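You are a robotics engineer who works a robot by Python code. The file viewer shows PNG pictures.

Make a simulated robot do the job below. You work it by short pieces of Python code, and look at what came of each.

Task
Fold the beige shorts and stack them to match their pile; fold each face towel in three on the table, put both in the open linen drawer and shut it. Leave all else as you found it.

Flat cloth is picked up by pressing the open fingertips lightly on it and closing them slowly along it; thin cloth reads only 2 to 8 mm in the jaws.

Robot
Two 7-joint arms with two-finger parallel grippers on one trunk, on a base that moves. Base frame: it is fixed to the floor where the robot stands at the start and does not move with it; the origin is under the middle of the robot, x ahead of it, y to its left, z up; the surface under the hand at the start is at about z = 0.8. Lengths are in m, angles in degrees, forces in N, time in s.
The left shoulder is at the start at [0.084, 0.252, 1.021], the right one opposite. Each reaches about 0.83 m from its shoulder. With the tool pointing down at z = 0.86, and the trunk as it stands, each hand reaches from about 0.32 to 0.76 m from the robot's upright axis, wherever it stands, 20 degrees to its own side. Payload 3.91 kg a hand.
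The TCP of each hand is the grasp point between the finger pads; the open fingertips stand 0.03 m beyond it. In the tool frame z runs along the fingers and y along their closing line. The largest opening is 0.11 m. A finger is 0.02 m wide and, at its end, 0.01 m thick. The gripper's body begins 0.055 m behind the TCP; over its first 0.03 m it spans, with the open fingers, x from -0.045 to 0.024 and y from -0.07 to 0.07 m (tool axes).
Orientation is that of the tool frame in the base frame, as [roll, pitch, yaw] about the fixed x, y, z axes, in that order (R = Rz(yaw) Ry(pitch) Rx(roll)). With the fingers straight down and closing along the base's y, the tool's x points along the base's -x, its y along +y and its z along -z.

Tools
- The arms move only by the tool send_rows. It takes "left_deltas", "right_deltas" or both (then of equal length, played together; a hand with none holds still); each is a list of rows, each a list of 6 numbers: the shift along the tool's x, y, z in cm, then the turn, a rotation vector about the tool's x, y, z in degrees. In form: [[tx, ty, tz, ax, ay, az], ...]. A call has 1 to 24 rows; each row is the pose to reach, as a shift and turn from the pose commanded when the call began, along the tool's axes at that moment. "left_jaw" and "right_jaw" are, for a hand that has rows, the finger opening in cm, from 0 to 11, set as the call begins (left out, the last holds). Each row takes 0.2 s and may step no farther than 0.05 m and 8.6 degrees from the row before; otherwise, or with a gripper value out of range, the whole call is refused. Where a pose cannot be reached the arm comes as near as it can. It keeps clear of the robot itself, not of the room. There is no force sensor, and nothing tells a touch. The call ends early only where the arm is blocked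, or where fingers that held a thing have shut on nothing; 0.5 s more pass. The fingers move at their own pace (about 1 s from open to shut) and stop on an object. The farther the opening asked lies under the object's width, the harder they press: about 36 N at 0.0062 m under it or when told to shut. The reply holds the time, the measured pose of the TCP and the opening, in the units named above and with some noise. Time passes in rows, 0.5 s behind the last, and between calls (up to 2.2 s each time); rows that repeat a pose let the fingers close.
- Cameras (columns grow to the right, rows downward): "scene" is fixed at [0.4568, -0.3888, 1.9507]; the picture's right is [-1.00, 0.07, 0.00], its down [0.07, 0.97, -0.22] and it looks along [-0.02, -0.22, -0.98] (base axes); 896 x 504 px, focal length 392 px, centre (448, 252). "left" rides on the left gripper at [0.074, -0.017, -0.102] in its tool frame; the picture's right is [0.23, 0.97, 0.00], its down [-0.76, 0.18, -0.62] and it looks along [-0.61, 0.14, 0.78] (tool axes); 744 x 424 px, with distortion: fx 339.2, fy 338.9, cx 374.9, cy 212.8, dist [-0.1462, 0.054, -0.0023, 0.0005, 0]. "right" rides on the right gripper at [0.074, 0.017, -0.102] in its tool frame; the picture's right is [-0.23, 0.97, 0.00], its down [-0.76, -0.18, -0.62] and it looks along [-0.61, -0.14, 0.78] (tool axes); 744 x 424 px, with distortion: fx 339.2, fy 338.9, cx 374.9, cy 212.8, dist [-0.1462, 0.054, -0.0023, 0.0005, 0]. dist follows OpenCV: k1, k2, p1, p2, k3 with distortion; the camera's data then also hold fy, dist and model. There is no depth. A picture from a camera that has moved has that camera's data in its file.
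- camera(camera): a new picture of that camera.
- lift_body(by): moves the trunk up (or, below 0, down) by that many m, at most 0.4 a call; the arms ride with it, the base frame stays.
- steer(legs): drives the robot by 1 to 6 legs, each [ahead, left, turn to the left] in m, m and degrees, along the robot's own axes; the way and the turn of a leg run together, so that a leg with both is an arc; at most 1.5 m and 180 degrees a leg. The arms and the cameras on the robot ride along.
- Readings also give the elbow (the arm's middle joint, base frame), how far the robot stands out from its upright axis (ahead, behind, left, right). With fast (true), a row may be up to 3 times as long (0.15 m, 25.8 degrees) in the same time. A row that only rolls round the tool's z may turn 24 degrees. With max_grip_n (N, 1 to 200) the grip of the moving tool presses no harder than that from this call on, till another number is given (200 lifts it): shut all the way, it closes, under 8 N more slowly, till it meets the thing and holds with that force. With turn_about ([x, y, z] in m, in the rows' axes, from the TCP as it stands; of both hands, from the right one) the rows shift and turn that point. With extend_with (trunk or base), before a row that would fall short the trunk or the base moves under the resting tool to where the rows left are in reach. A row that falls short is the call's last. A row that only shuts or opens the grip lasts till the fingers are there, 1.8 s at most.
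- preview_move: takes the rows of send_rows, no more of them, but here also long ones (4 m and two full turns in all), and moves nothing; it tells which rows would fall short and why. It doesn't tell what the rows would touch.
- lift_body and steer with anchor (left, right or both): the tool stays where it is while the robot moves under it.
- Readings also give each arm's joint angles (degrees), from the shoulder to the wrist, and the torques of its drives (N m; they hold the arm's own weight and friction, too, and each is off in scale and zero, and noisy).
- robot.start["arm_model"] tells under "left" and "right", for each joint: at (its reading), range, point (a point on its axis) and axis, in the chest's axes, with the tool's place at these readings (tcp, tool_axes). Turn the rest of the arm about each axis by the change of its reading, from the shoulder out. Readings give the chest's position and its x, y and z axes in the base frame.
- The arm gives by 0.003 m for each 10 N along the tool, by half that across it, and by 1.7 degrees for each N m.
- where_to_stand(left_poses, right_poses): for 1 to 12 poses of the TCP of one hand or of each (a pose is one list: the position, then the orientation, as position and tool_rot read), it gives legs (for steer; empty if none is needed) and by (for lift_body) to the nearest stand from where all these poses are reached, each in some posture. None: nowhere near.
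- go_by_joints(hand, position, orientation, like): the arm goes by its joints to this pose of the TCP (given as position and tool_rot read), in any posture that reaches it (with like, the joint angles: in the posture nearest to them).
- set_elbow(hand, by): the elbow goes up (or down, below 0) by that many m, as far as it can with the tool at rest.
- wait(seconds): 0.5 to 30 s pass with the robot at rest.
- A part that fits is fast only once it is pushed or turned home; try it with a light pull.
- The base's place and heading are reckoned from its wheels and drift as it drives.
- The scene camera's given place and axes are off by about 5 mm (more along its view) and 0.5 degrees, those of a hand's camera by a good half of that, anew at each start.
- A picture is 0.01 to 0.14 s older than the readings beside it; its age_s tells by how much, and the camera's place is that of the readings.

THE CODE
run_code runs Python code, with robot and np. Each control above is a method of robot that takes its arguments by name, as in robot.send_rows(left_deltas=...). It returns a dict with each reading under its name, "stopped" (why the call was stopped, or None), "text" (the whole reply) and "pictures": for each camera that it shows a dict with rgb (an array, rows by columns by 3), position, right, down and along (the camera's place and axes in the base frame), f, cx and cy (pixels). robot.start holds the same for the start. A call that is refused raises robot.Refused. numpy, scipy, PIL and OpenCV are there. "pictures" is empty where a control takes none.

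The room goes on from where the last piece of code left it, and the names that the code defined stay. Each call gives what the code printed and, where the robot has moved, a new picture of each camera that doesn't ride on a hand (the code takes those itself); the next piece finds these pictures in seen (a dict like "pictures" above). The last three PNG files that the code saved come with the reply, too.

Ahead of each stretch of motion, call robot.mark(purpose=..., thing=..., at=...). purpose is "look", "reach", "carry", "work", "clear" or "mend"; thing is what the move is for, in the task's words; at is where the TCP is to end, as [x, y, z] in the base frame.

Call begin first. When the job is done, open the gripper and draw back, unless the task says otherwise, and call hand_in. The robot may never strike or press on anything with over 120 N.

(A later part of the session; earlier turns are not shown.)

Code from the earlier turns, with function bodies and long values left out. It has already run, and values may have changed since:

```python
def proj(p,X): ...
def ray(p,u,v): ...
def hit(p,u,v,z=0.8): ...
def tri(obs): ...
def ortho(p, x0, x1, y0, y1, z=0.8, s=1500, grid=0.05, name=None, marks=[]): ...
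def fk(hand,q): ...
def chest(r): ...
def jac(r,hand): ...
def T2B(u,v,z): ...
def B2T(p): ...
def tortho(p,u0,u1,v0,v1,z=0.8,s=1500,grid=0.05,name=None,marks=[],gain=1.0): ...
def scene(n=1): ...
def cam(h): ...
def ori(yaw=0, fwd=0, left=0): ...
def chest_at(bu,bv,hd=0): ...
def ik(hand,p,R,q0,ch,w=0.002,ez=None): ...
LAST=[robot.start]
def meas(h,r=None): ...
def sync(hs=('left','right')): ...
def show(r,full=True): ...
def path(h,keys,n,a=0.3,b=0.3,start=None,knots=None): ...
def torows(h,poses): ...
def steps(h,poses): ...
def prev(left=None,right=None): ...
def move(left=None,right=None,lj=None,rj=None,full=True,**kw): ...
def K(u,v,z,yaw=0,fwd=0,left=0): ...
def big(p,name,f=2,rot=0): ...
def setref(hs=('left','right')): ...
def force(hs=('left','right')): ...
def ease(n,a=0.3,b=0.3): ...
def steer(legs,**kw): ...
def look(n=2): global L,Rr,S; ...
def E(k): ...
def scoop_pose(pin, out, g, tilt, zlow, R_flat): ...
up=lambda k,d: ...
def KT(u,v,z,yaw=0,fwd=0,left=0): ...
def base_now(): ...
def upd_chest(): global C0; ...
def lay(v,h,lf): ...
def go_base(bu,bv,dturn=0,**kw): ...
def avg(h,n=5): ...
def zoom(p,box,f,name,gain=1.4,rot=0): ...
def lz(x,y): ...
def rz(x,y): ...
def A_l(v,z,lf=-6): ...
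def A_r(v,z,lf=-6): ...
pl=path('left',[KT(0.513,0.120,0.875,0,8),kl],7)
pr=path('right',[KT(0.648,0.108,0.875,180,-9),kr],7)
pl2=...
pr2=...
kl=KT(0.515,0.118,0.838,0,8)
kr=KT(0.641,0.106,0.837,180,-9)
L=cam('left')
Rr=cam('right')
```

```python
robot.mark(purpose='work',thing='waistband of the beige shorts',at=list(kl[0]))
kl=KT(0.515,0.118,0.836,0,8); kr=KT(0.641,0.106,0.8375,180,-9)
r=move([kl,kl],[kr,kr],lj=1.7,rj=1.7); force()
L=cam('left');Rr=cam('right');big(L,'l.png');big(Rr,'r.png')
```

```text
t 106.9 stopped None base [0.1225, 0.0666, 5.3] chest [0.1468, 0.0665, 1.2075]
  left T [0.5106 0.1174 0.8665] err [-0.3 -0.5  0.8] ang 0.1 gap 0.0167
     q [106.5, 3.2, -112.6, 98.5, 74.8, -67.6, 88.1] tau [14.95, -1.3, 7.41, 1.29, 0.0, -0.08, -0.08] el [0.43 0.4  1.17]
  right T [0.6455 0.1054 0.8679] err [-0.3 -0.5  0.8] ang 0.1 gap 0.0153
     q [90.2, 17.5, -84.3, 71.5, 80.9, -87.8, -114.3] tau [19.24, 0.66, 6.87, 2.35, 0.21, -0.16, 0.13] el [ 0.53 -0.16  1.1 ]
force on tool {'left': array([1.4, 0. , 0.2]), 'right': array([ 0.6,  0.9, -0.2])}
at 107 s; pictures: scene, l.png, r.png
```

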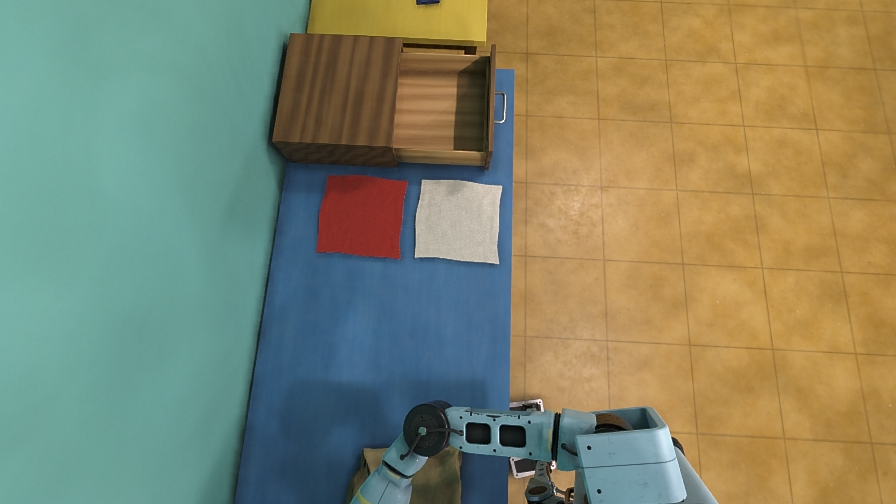

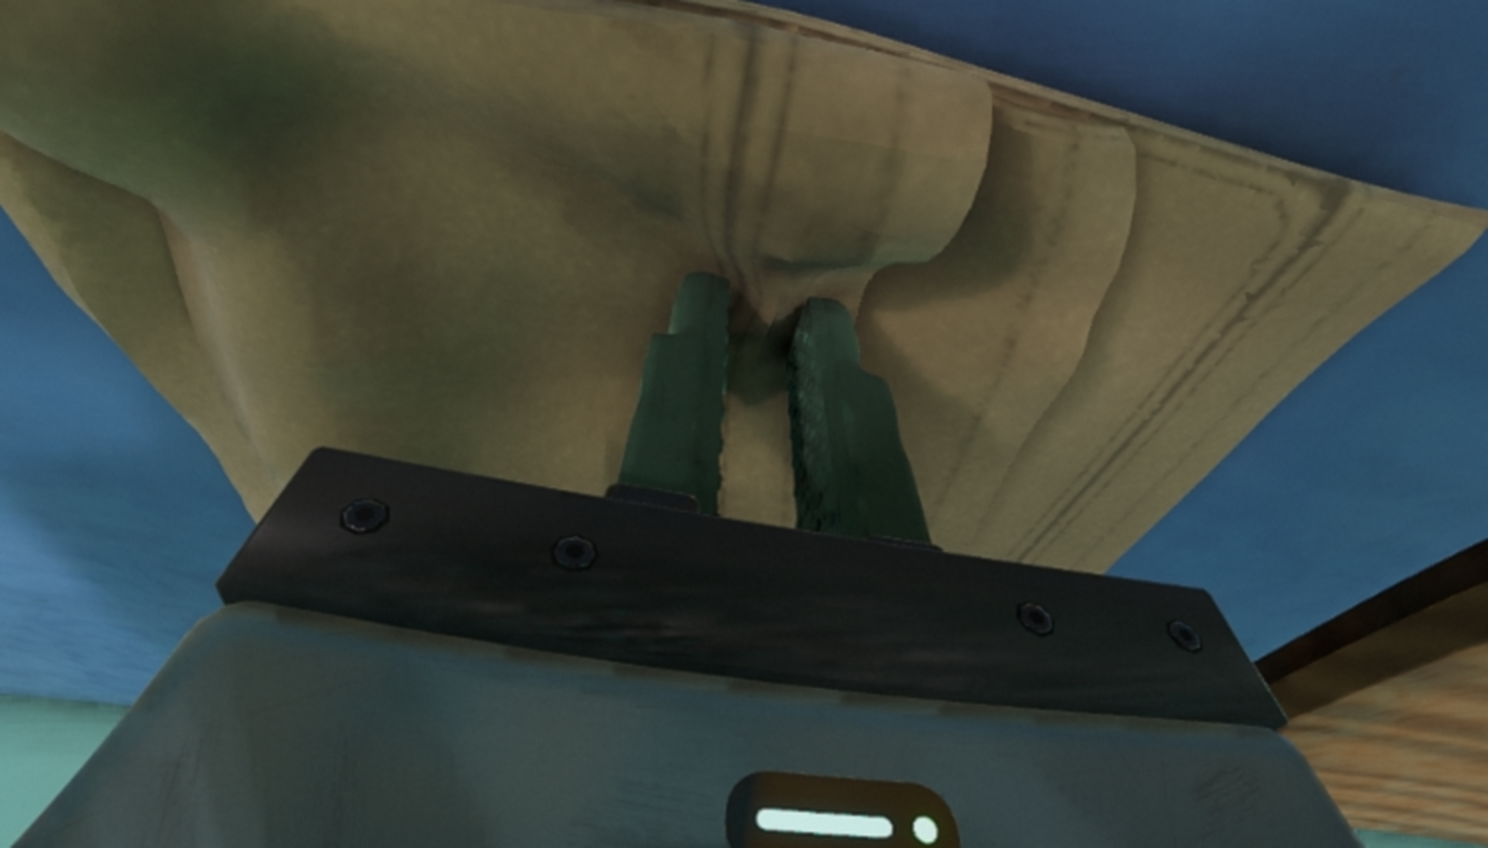

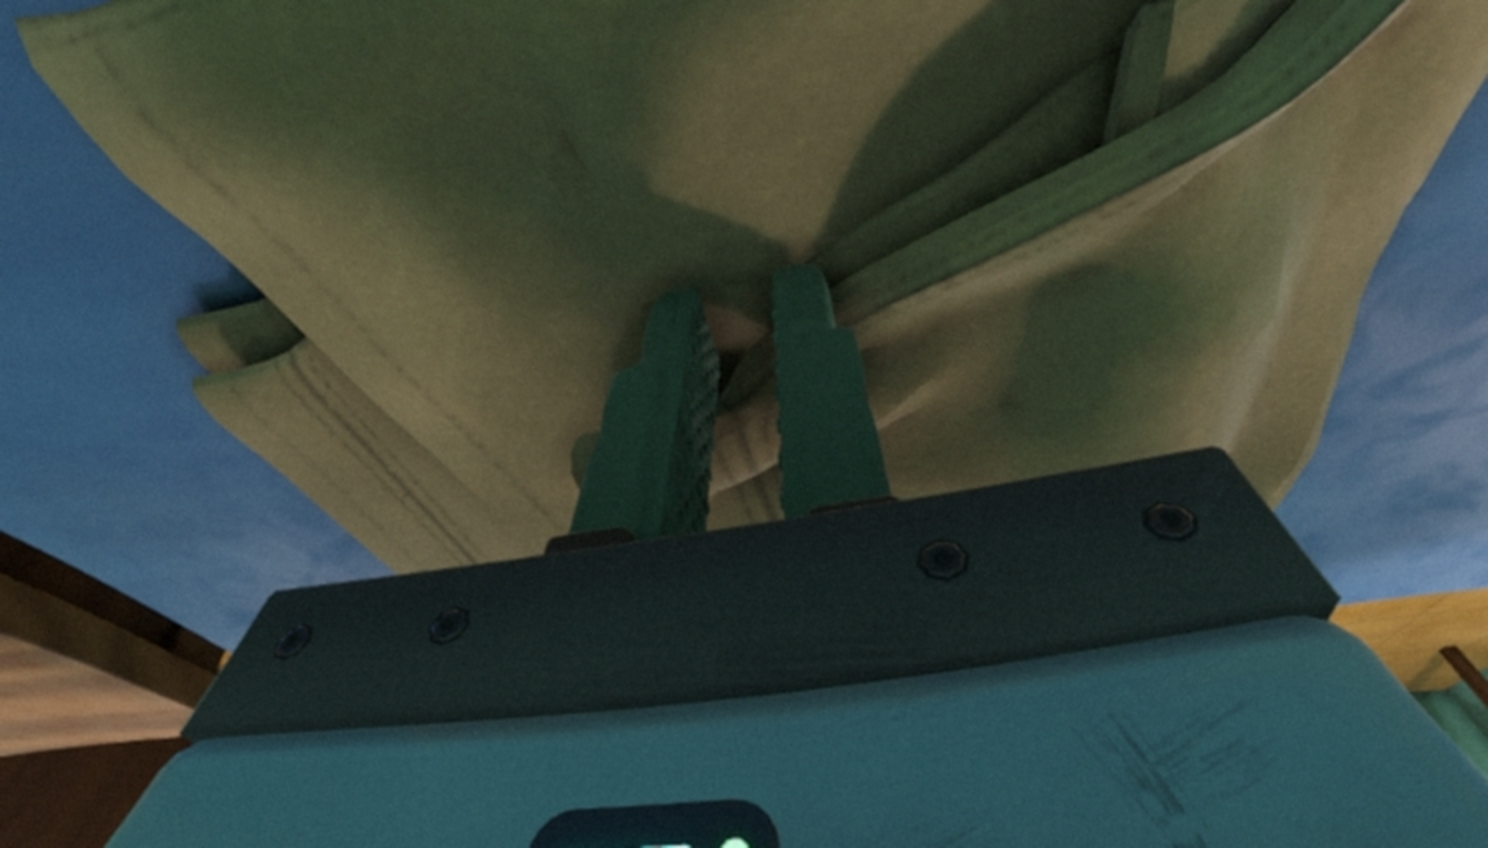

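```python
r=move([kl],[kr],lj=0,rj=0,max_grip_n=30); force()
L=cam('left');Rr=cam('right');big(L,'l.png');big(Rr,'r.png')
```

```text
t 112.1 stopped None base [0.1225, 0.0666, 5.3] chest [0.1468, 0.0665, 1.2075]
  left T [0.5105 0.1175 0.866 ] err [-0.4 -0.4  0.3] ang 0.1 gap 0.0027
     q [106.5, 3.2, -112.6, 98.5, 74.6, -67.6, 88.2] tau [14.69, -1.35, 7.04, 1.12, -0.02, -0.13, -0.01] el [0.43 0.4  1.17]
  right T [0.6454 0.1054 0.8683] err [-0.4 -0.5  1.2] ang 0.1 gap 0.0
     q [90.2, 17.5, -84.3, 71.6, 80.9, -87.8, -114.2] tau [18.83, 0.45, 6.97, 2.3, 0.2, -0.13, 0.12] el [ 0.53 -0.16  1.1 ]
force on tool {'left': array([ 1.1, -0.1,  1.2]), 'right': array([0.6, 0.6, 0.4])}
at 112 s; pictures: scene, l.png, r.png
```

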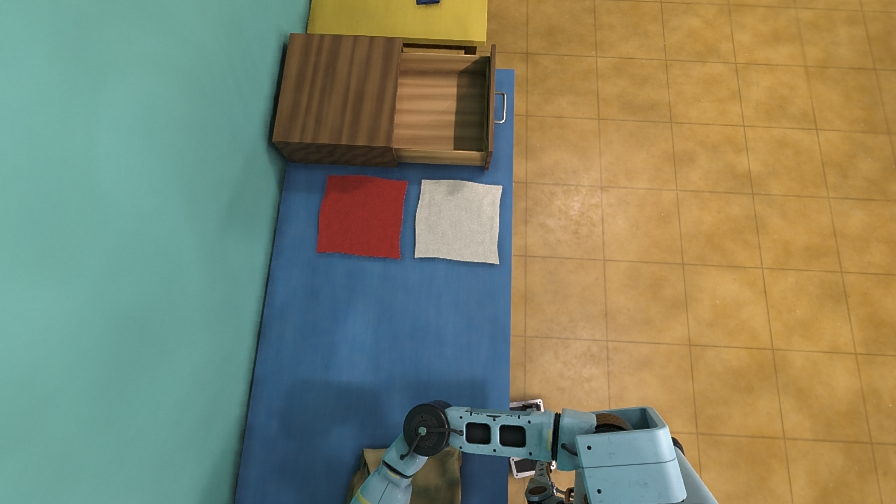

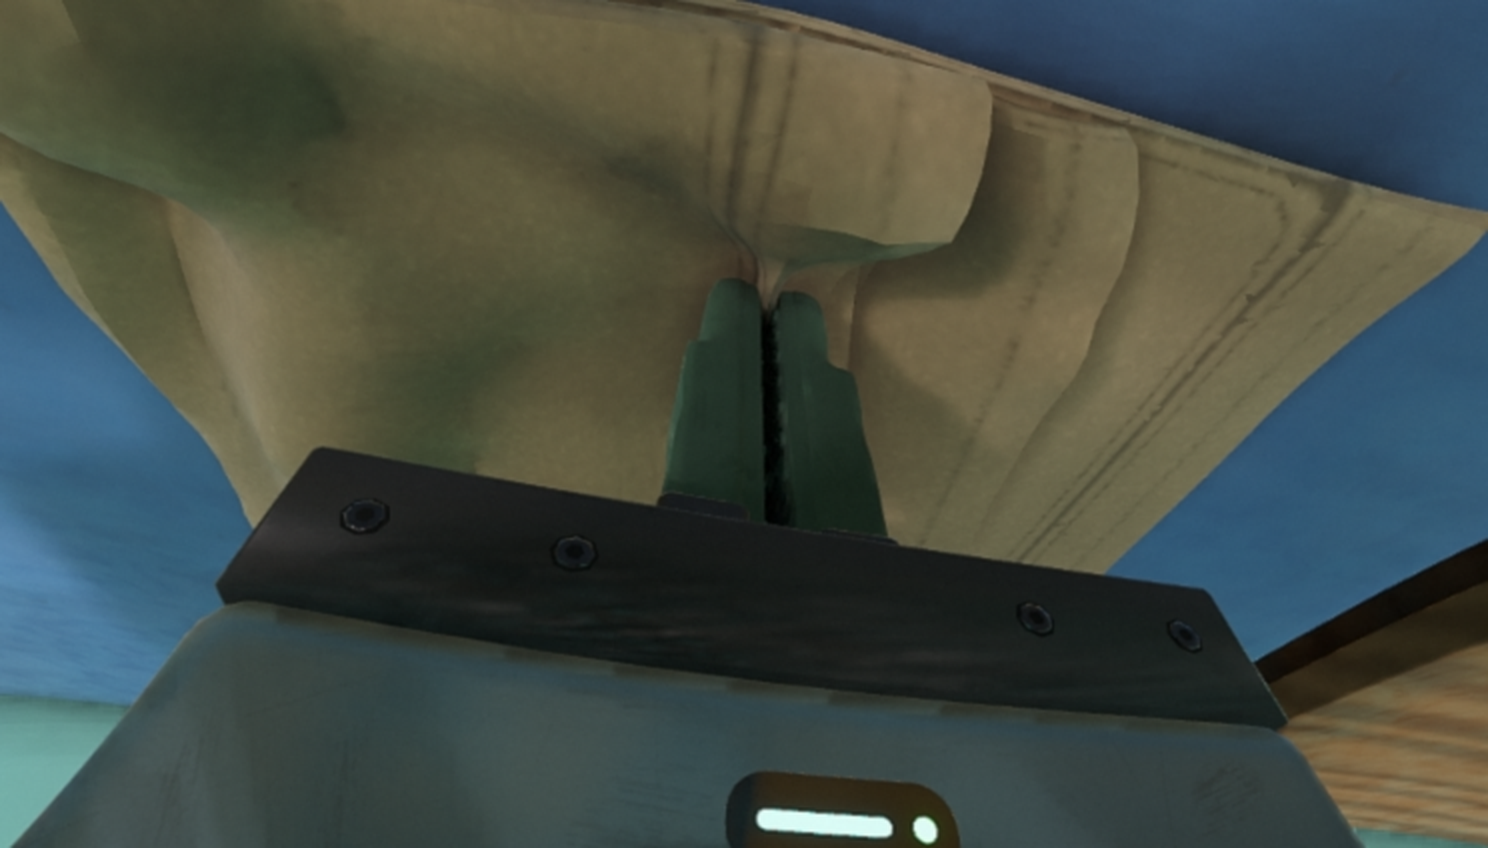

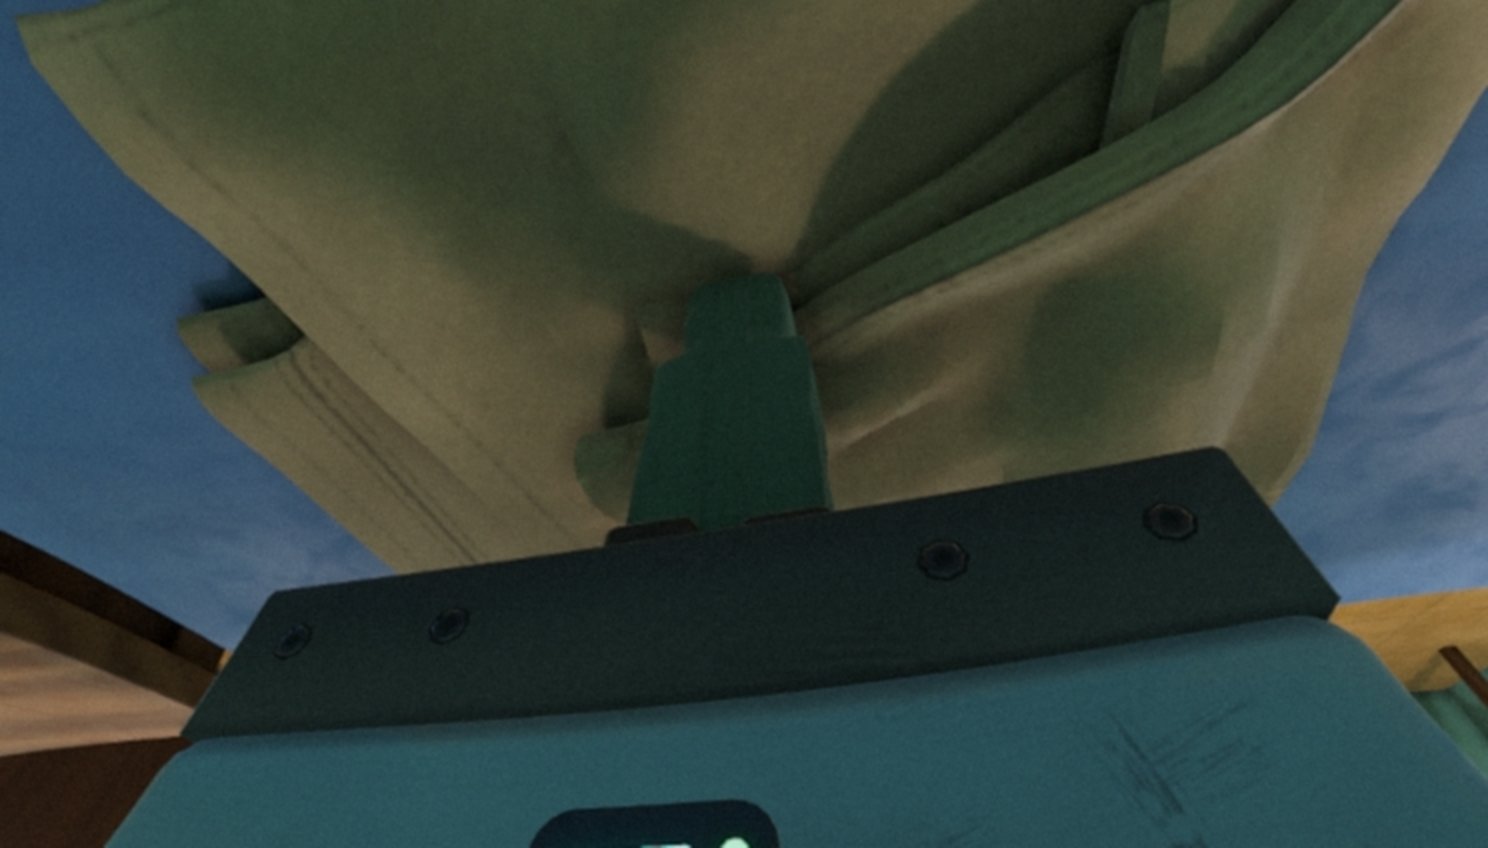

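```python
robot.mark(purpose='mend',thing='inner waistband corner of the beige shorts',at=list(KT(0.631,0.105,0.836,180,-8)[0]))
kl=KT(0.515,0.125,0.872,0,8)
kr1=KT(0.642,0.106,0.848,180,-9)
pl=path('left',[KT(0.515,0.121,0.855,0,8)],2); pr=path('right',[kr1],2)
r=move(pl,pr,full=False)
kr=KT(0.630,0.104,0.845,180,-7)
pl=path('left',[kl],5); pr=path('right',[KT(0.640,0.105,0.848,180,-8),kr],5,a=0.8)
if prev(pl,pr):
    r=move(pl,pr,rj=3.8); force()
L=cam('left');Rr=cam('right');big(L,'l.png');big(Rr,'r.png')
```

```text
t 113.0 stopped None base [0.1225, 0.0666, 5.3] chest [0.1468, 0.0665, 1.2075]
  left T [0.5106 0.1207 0.8844] err [-0.3 -0.2 -0.3] ang 0.1 gap 0.0027
  right T [0.6457 0.1053 0.8779] err [-1.1 -0.6  0.3] ang 0.2 gap 0.0
left max step [0.005 0.   ]
right max step [0.006 0.577]
every row is in reach
t 114.5 stopped None base [0.1225, 0.0666, 5.3] chest [0.1479, 0.0664, 1.2058]
  left T [0.5115 0.1249 0.9014] err [ 0.6 -0.2 -0.3] ang 0.1 gap 0.0027
     q [111.1, 5.2, -110.5, 102.1, 78.5, -69.4, 87.8] tau [16.2, -1.08, 7.58, 0.17, -0.13, -0.23, 0.1] el [0.43 0.41 1.2 ]
  right T [0.6333 0.1034 0.8752] err [-0.4 -0.6  0.4] ang 0.3 gap 0.0381
     q [91.4, 20.0, -85.6, 78.6, 79.9, -87.0, -109.5] tau [18.16, 0.02, 7.58, 1.7, 0.29, -0.16, 0.05] el [ 0.53 -0.18  1.1 ]
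force on tool {'left': array([ 0.1, -0.8, -1.2]), 'right': array([0.9, 0.3, 0.8])}
at 115 s; pictures: scene, l.png, r.png
```

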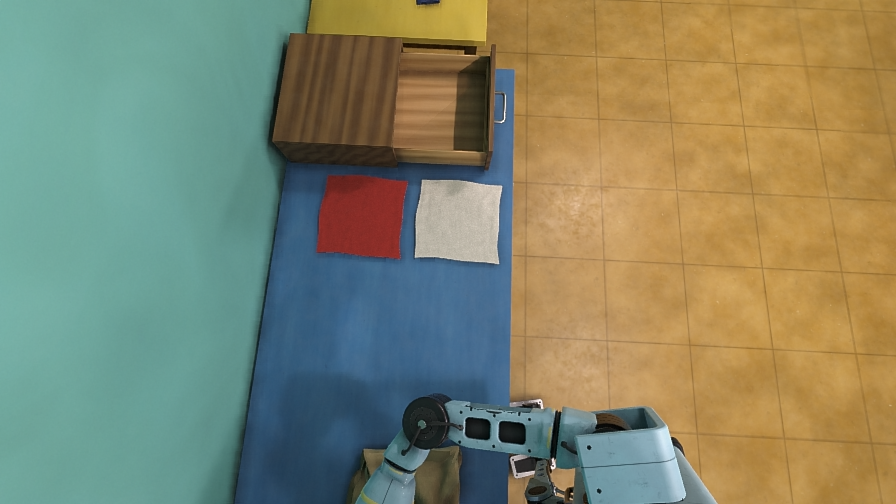

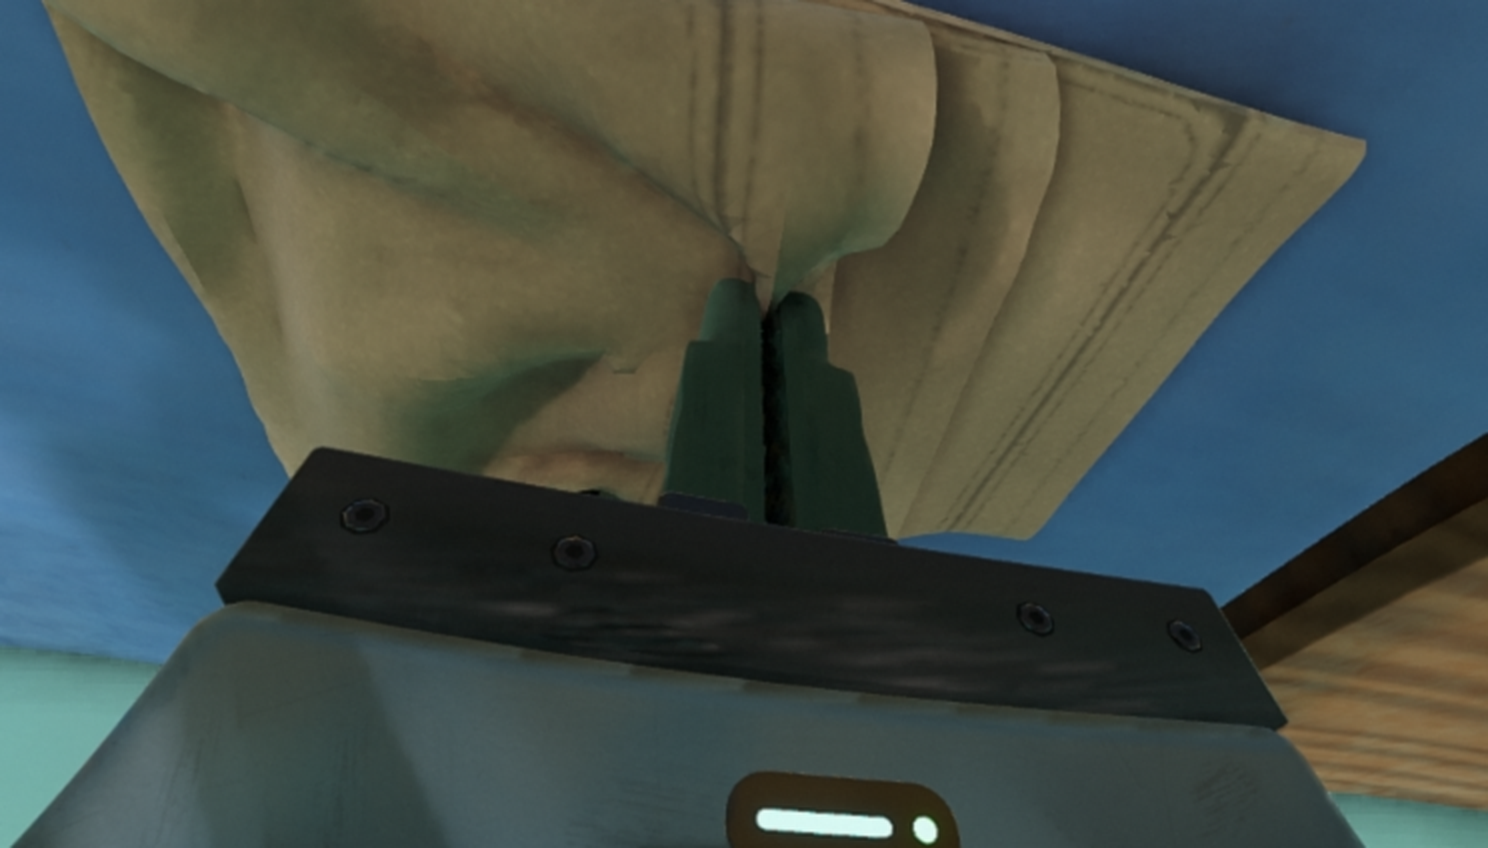

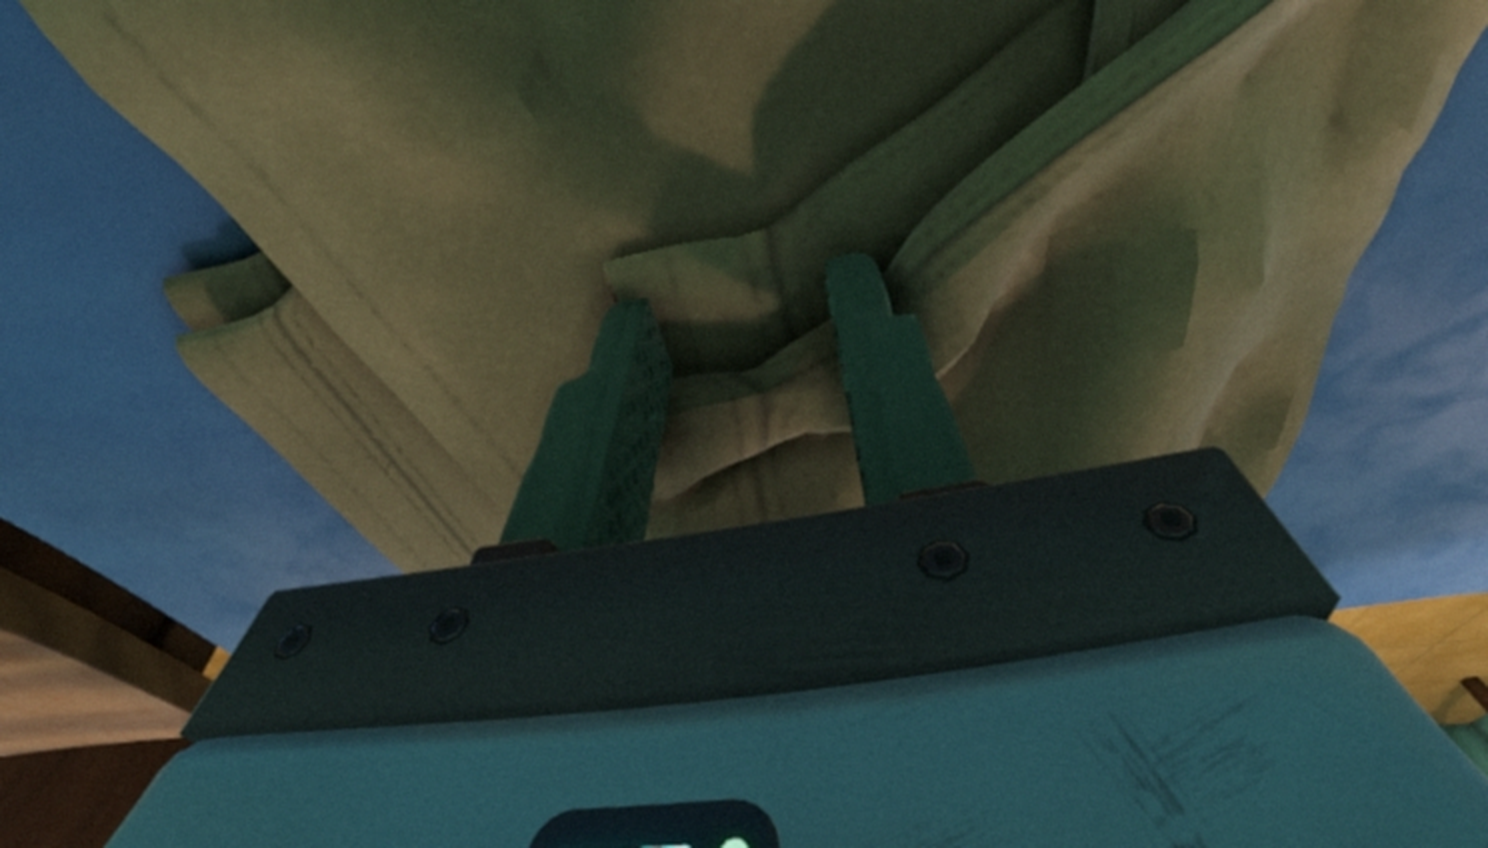

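```python
kr=KT(0.630,0.1015,0.834,180,-7)
r=move(None,path('right',[KT(0.630,0.102,0.842,180,-7),kr],3)); force()
Rr=cam('right');big(Rr,'r0.png')
if B2T(r['right_position'])[2]-B2T(kr[0])[2]>0.001:
    r=move(None,[kr],rj=0); force()
Rr=cam('right');big(Rr,'r.png')
```

```text
t 115.5 stopped None base [0.1225, 0.0666, 5.3] chest [0.1477, 0.0665, 1.2058]
  left T [0.5112 0.1247 0.9014] err [ 0.3 -0.4 -0.3] ang 0.1 gap 0.0027
     q [111.1, 5.2, -110.5, 102.1, 78.5, -69.4, 87.8] tau [16.12, -1.12, 7.7, 0.55, -0.19, -0.22, 0.0] el [0.43 0.41 1.2 ]
  right T [0.6337 0.1015 0.8651] err [0.  0.  1.3] ang 0.2 gap 0.0381
     q [90.5, 20.0, -85.8, 77.9, 79.4, -86.1, -110.1] tau [17.13, 0.28, 6.65, 1.63, 0.05, -0.17, 0.09] el [ 0.53 -0.18  1.1 ]
force on tool {'left': array([ 0.3, -0.6, -1.4]), 'right': array([0.4, 0.5, 3.4])}
t 117.1 stopped None base [0.1225, 0.0666, 5.3] chest [0.1478, 0.0664, 1.2058]
  left T [0.511  0.1244 0.9013] err [ 0.1 -0.6 -0.4] ang 0.1 gap 0.0027
     q [111.1, 5.1, -110.5, 102.1, 78.5, -69.4, 87.8] tau [15.98, -0.64, 8.21, 0.13, -0.11, -0.2, 0.0] el [0.43 0.41 1.2 ]
  right T [0.6328 0.1002 0.8641] err [-1.  -1.2  0.3] ang 0.2 gap 0.0
     q [90.4, 20.2, -85.8, 78.1, 79.2, -86.1, -110.1] tau [17.83, -0.26, 7.21, 1.92, 0.22, -0.03, 0.13] el [ 0.53 -0.18  1.1 ]
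force on tool {'left': array([ 0.2, -0.7, -1.8]), 'right': array([ 0.7, -0.4,  1.9])}
at 117 s; pictures: scene, r0.png, r.png
```

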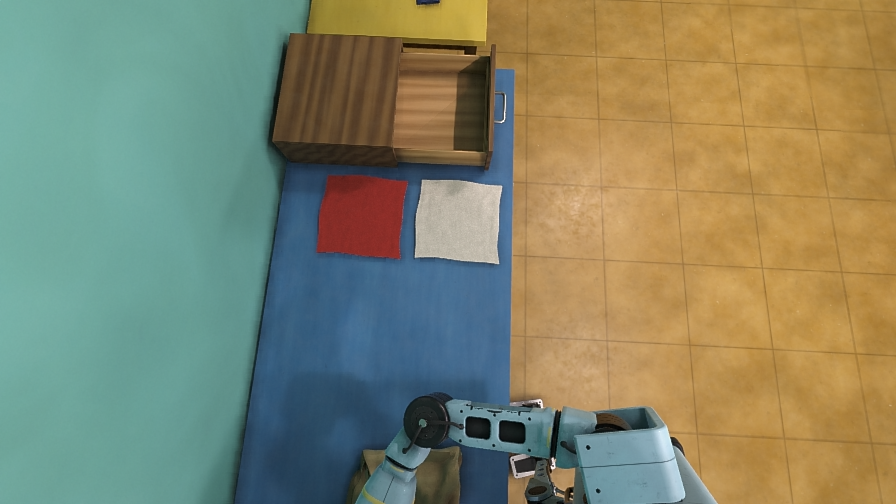

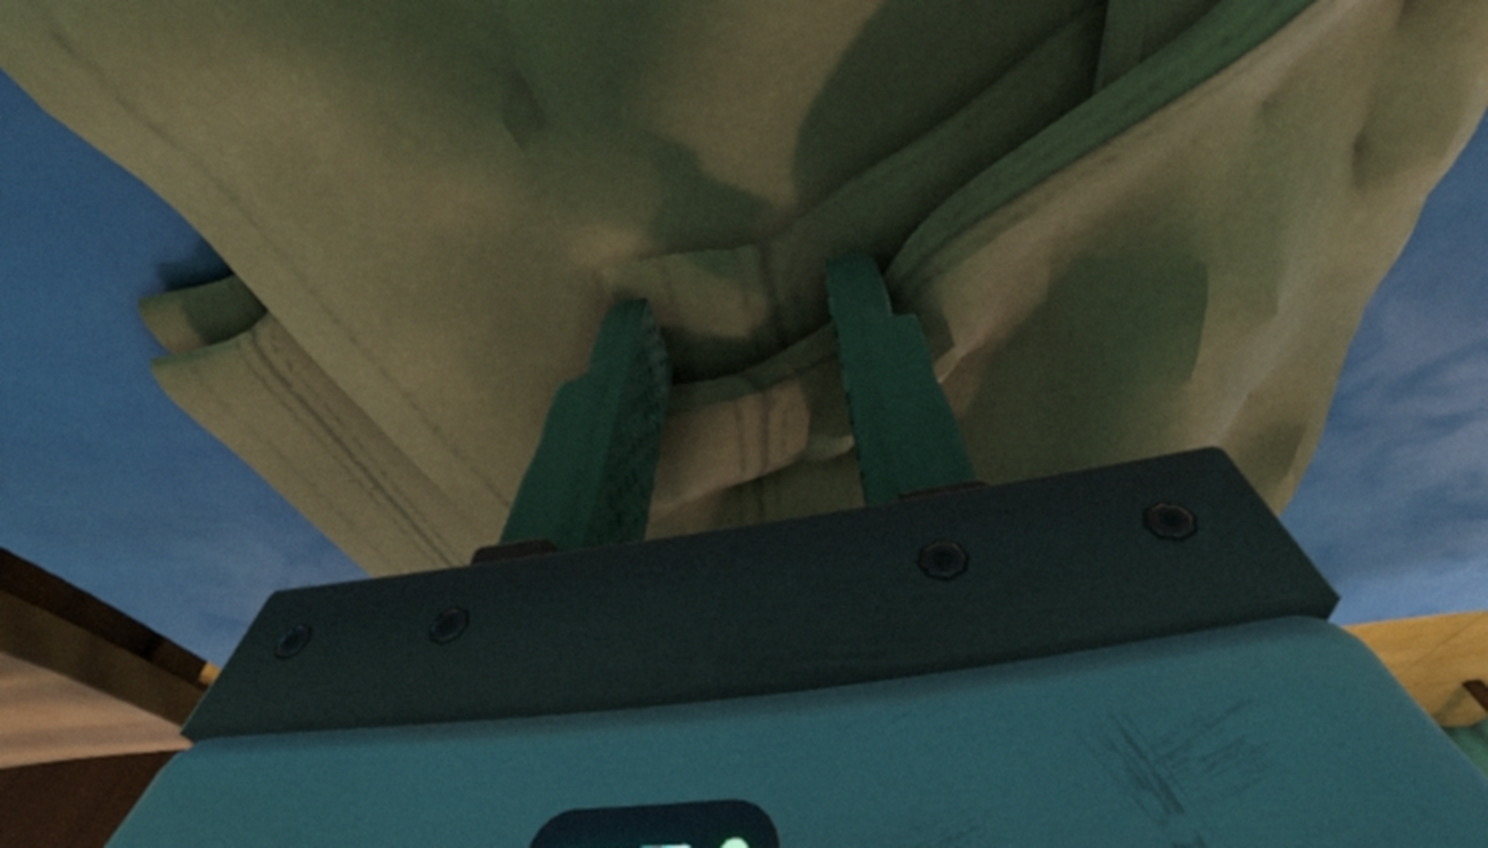

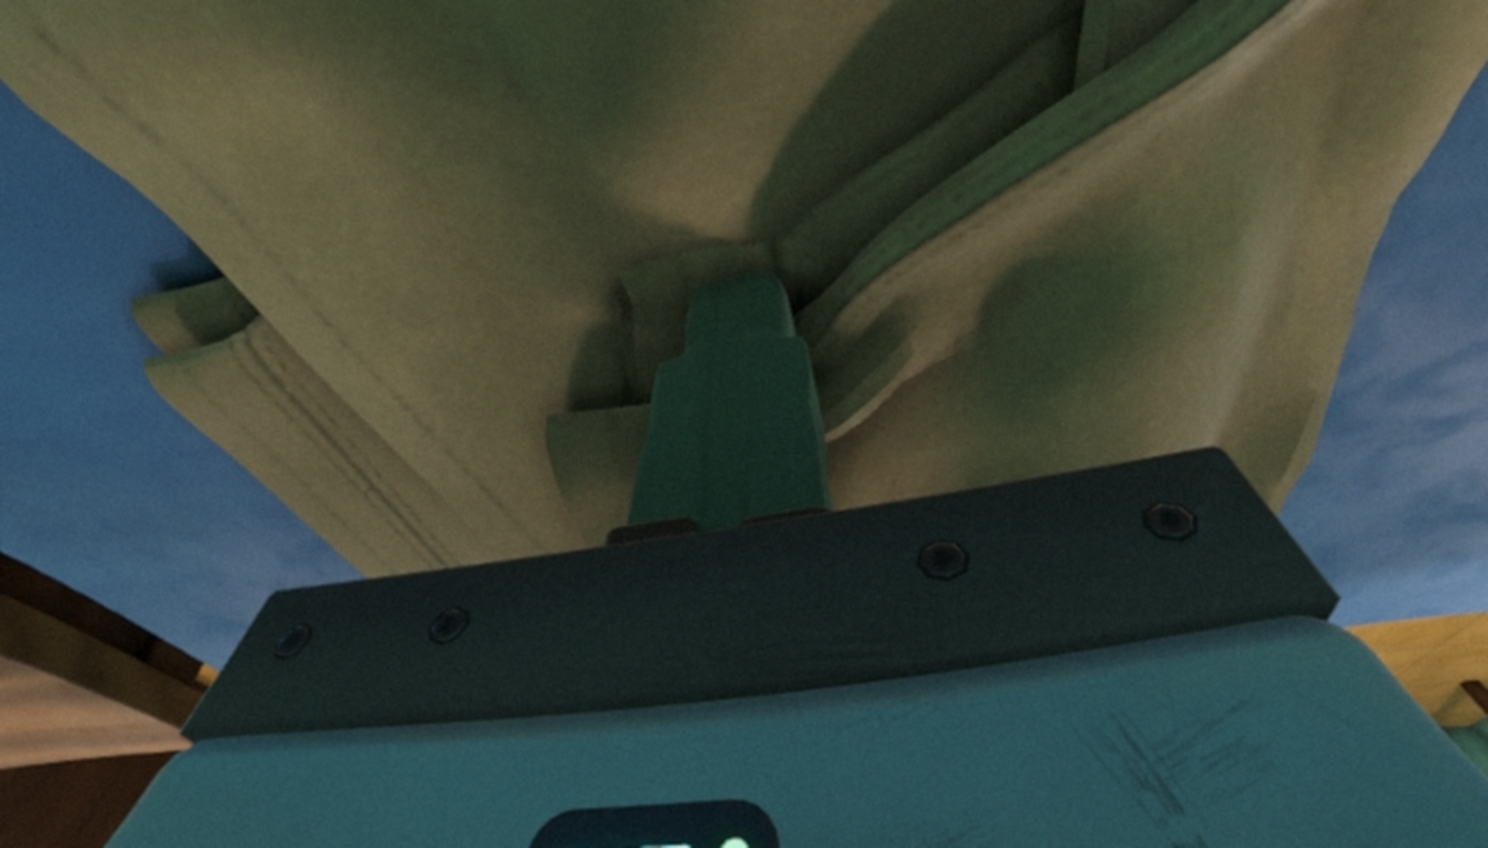

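```python
Rr=avg('right')
tortho(Rr,0.56,0.74,-0.06,0.22,z=0.837,s=4500,grid=0.02,gain=2.2,name='or.png')
```

```text
at 117 s; pictures: or.png
```

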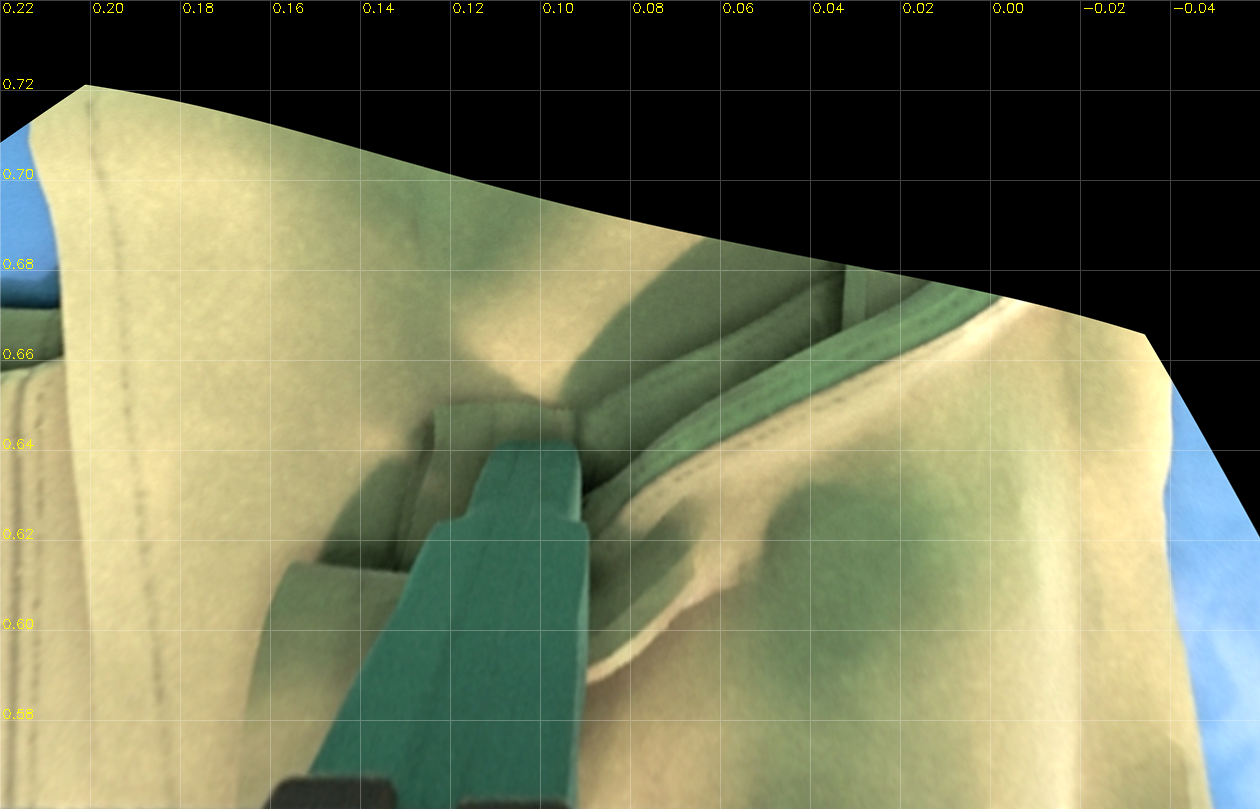

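```python
robot.mark(purpose='mend',thing='inner waistband corner of the beige shorts',at=list(KT(0.644,0.083,0.833,198,-5)[0]))
k1=KT(0.631,0.1015,0.846,181,-7)
k2=KT(0.644,0.085,0.846,198,-5)
pa=path('right',[k1],2)
pb=path('right',[k2],5,start=k1)
if prev(None,pa+pb):
    r=move(None,pa,full=False)
    r=move(None,pb,rj=6.0)
Rr=cam('right');big(Rr,'r.png')
```

```text
right max step [0.006 4.89 ]
every row is in reach
t 118.0 stopped None base [0.1225, 0.0666, 5.3] chest [0.1479, 0.0664, 1.2058]
  left T [0.5111 0.1244 0.9013] err [ 0.2 -0.6 -0.4] ang 0.1 gap 0.0027
  right T [0.6338 0.1004 0.8759] err [-1.  -1.   0.1] ang 0.2 gap 0.0
t 119.3 stopped None base [0.1225, 0.0666, 5.3] chest [0.1479, 0.0665, 1.2058]
  left T [0.5112 0.1245 0.9013] err [ 0.3 -0.6 -0.4] ang 0.1 gap 0.0027
     q [111.1, 5.1, -110.5, 102.1, 78.4, -69.4, 87.9] tau [15.33, -1.09, 7.62, 0.59, -0.12, -0.24, 0.03] el [0.43 0.41 1.2 ]
  right T [0.6464 0.0848 0.8767] err [-0.3 -0.2  0.8] ang 0.1 gap 0.0595
     q [91.9, 22.6, -85.8, 79.6, 79.1, -86.1, -128.9] tau [18.67, 1.09, 7.48, 2.17, 0.01, -0.05, 0.07] el [ 0.53 -0.19  1.1 ]
at 119 s; pictures: scene, r.png
```

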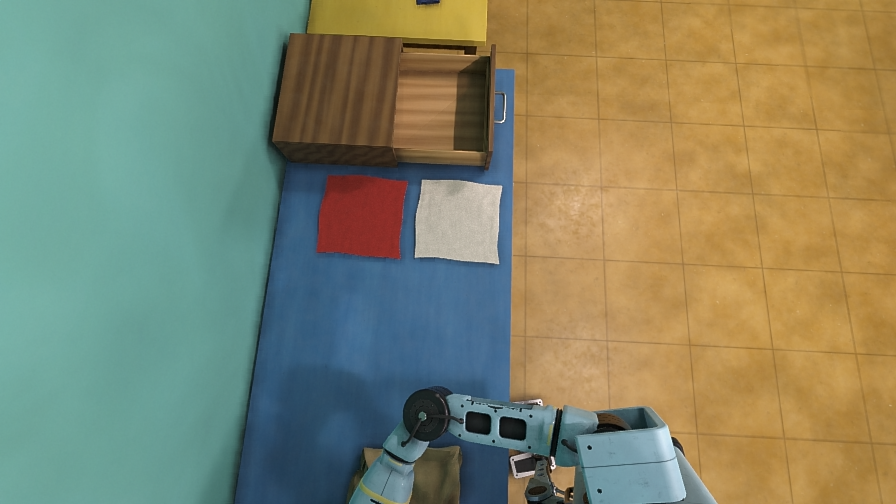

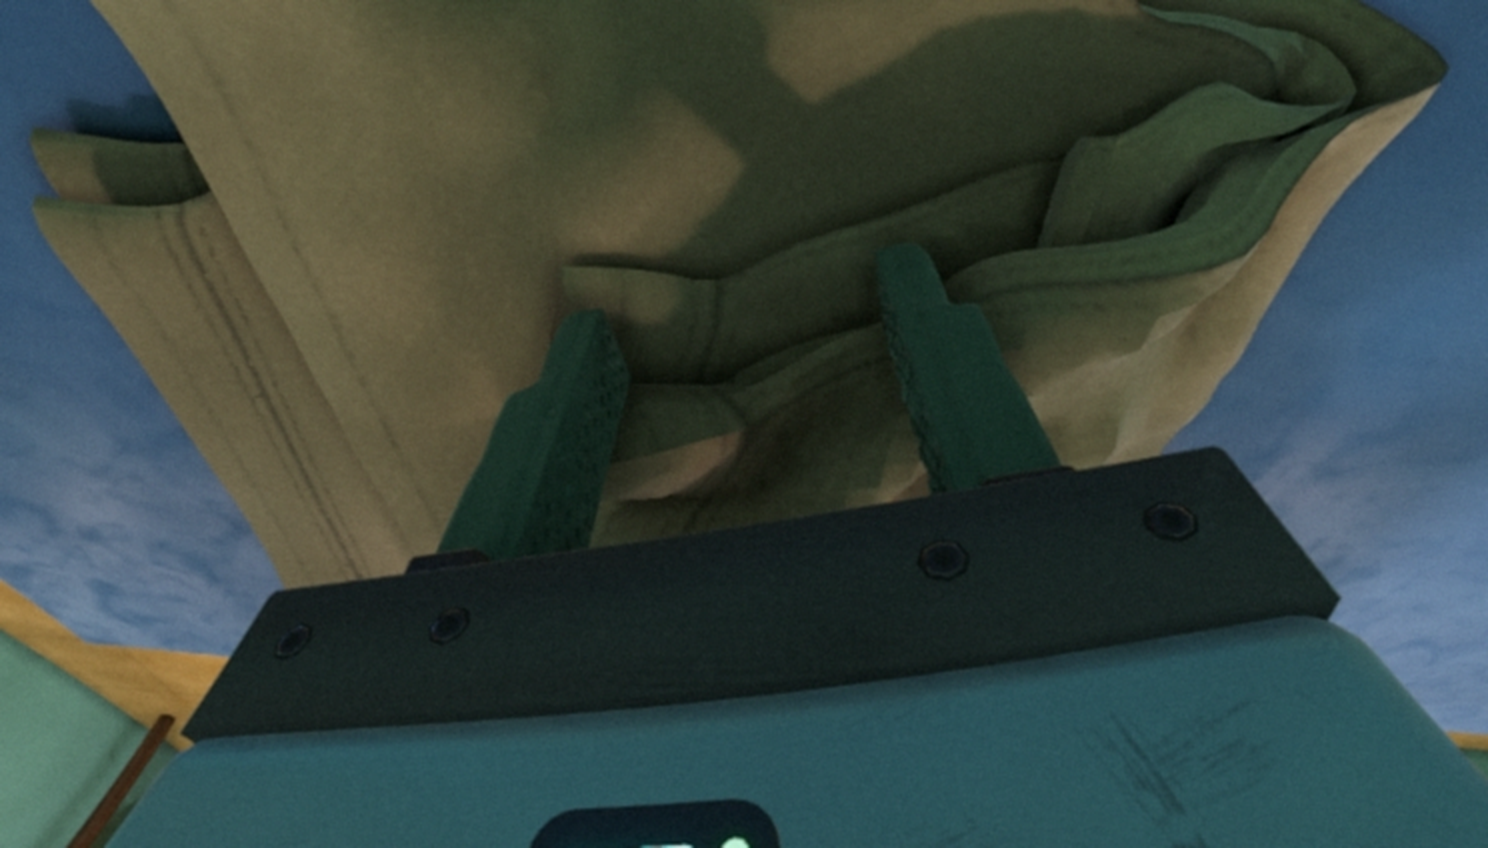

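```python
kr=KT(0.645,0.0825,0.832,198,-4)
r=move(None,path('right',[KT(0.645,0.083,0.841,198,-4.5),kr],3)); force()
Rr=cam('right');big(Rr,'r0.png')
```

```text
t 120.1 stopped None base [0.1225, 0.0666, 5.3] chest [0.1478, 0.0665, 1.2058]
  left T [0.5111 0.1245 0.9013] err [ 0.2 -0.5 -0.4] ang 0.1 gap 0.0027
     q [111.1, 5.1, -110.5, 102.1, 78.4, -69.4, 87.9] tau [16.1, -1.26, 7.75, 0.7, -0.12, -0.23, -0.02] el [0.43 0.41 1.2 ]
  right T [0.6468 0.0822 0.8627] err [-0.3 -0.2  0.8] ang 0.2 gap 0.0595
     q [90.7, 22.9, -86.4, 79.5, 77.4, -84.5, -129.1] tau [17.99, 0.9, 7.1, 1.9, 0.03, -0.12, 0.14] el [ 0.53 -0.19  1.1 ]
force on tool {'left': array([ 0.7, -0.6, -1.7]), 'right': array([-0.1,  0.8,  1.9])}
at 120 s; pictures: scene, r0.png
```

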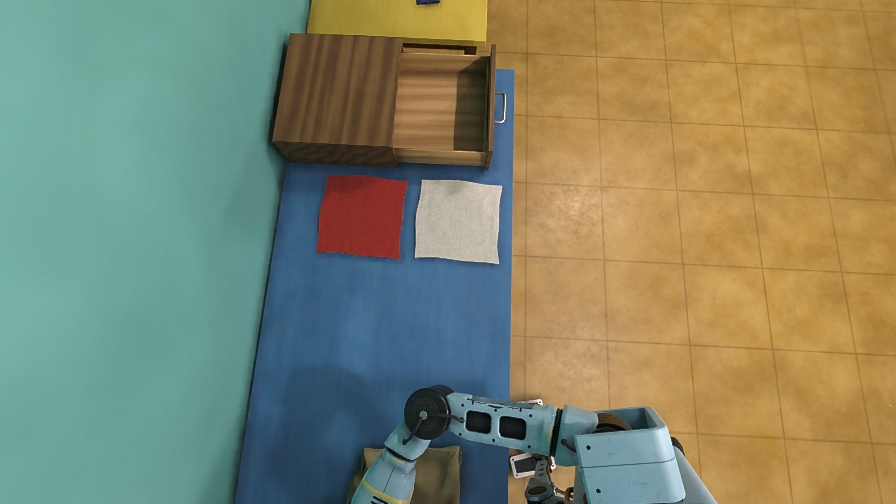

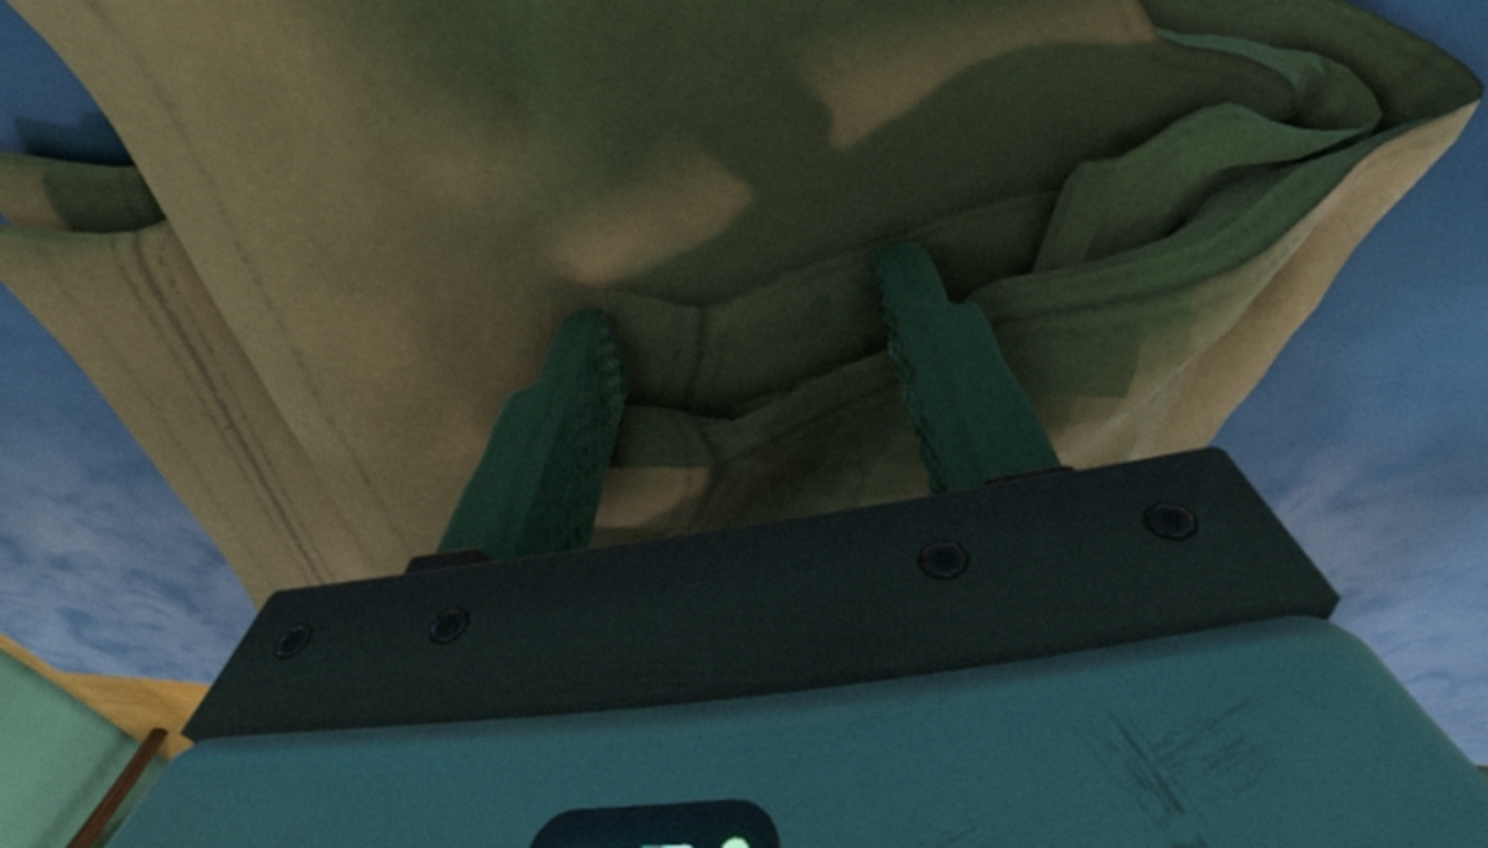

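```python
kr=KT(0.644,0.0825,0.826,198,-4)
r=move(None,path('right',[kr],2)); force()
Rr=cam('right');big(Rr,'r0.png')
```

```text
t 120.9 stopped None base [0.1225, 0.0666, 5.3] chest [0.1476, 0.0665, 1.2059]
  left T [0.5107 0.1244 0.9011] err [-0.2 -0.6 -0.6] ang 0.1 gap 0.0027
     q [111.0, 5.1, -110.5, 102.0, 78.4, -69.4, 87.8] tau [15.35, -1.41, 7.8, -0.05, -0.11, -0.24, -0.02] el [0.43 0.41 1.2 ]
  right T [0.6464 0.082  0.8588] err [ 0.3 -0.6  2.9] ang 0.3 gap 0.0595
     q [90.2, 22.9, -86.4, 79.5, 77.1, -84.0, -129.1] tau [15.08, 1.35, 5.73, 1.88, 0.12, -0.16, 0.08] el [ 0.53 -0.19  1.1 ]
force on tool {'left': array([ 0.1, -0.3, -0.1]), 'right': array([0.8, 1. , 6.9])}
at 121 s; pictures: scene, r0.png
```

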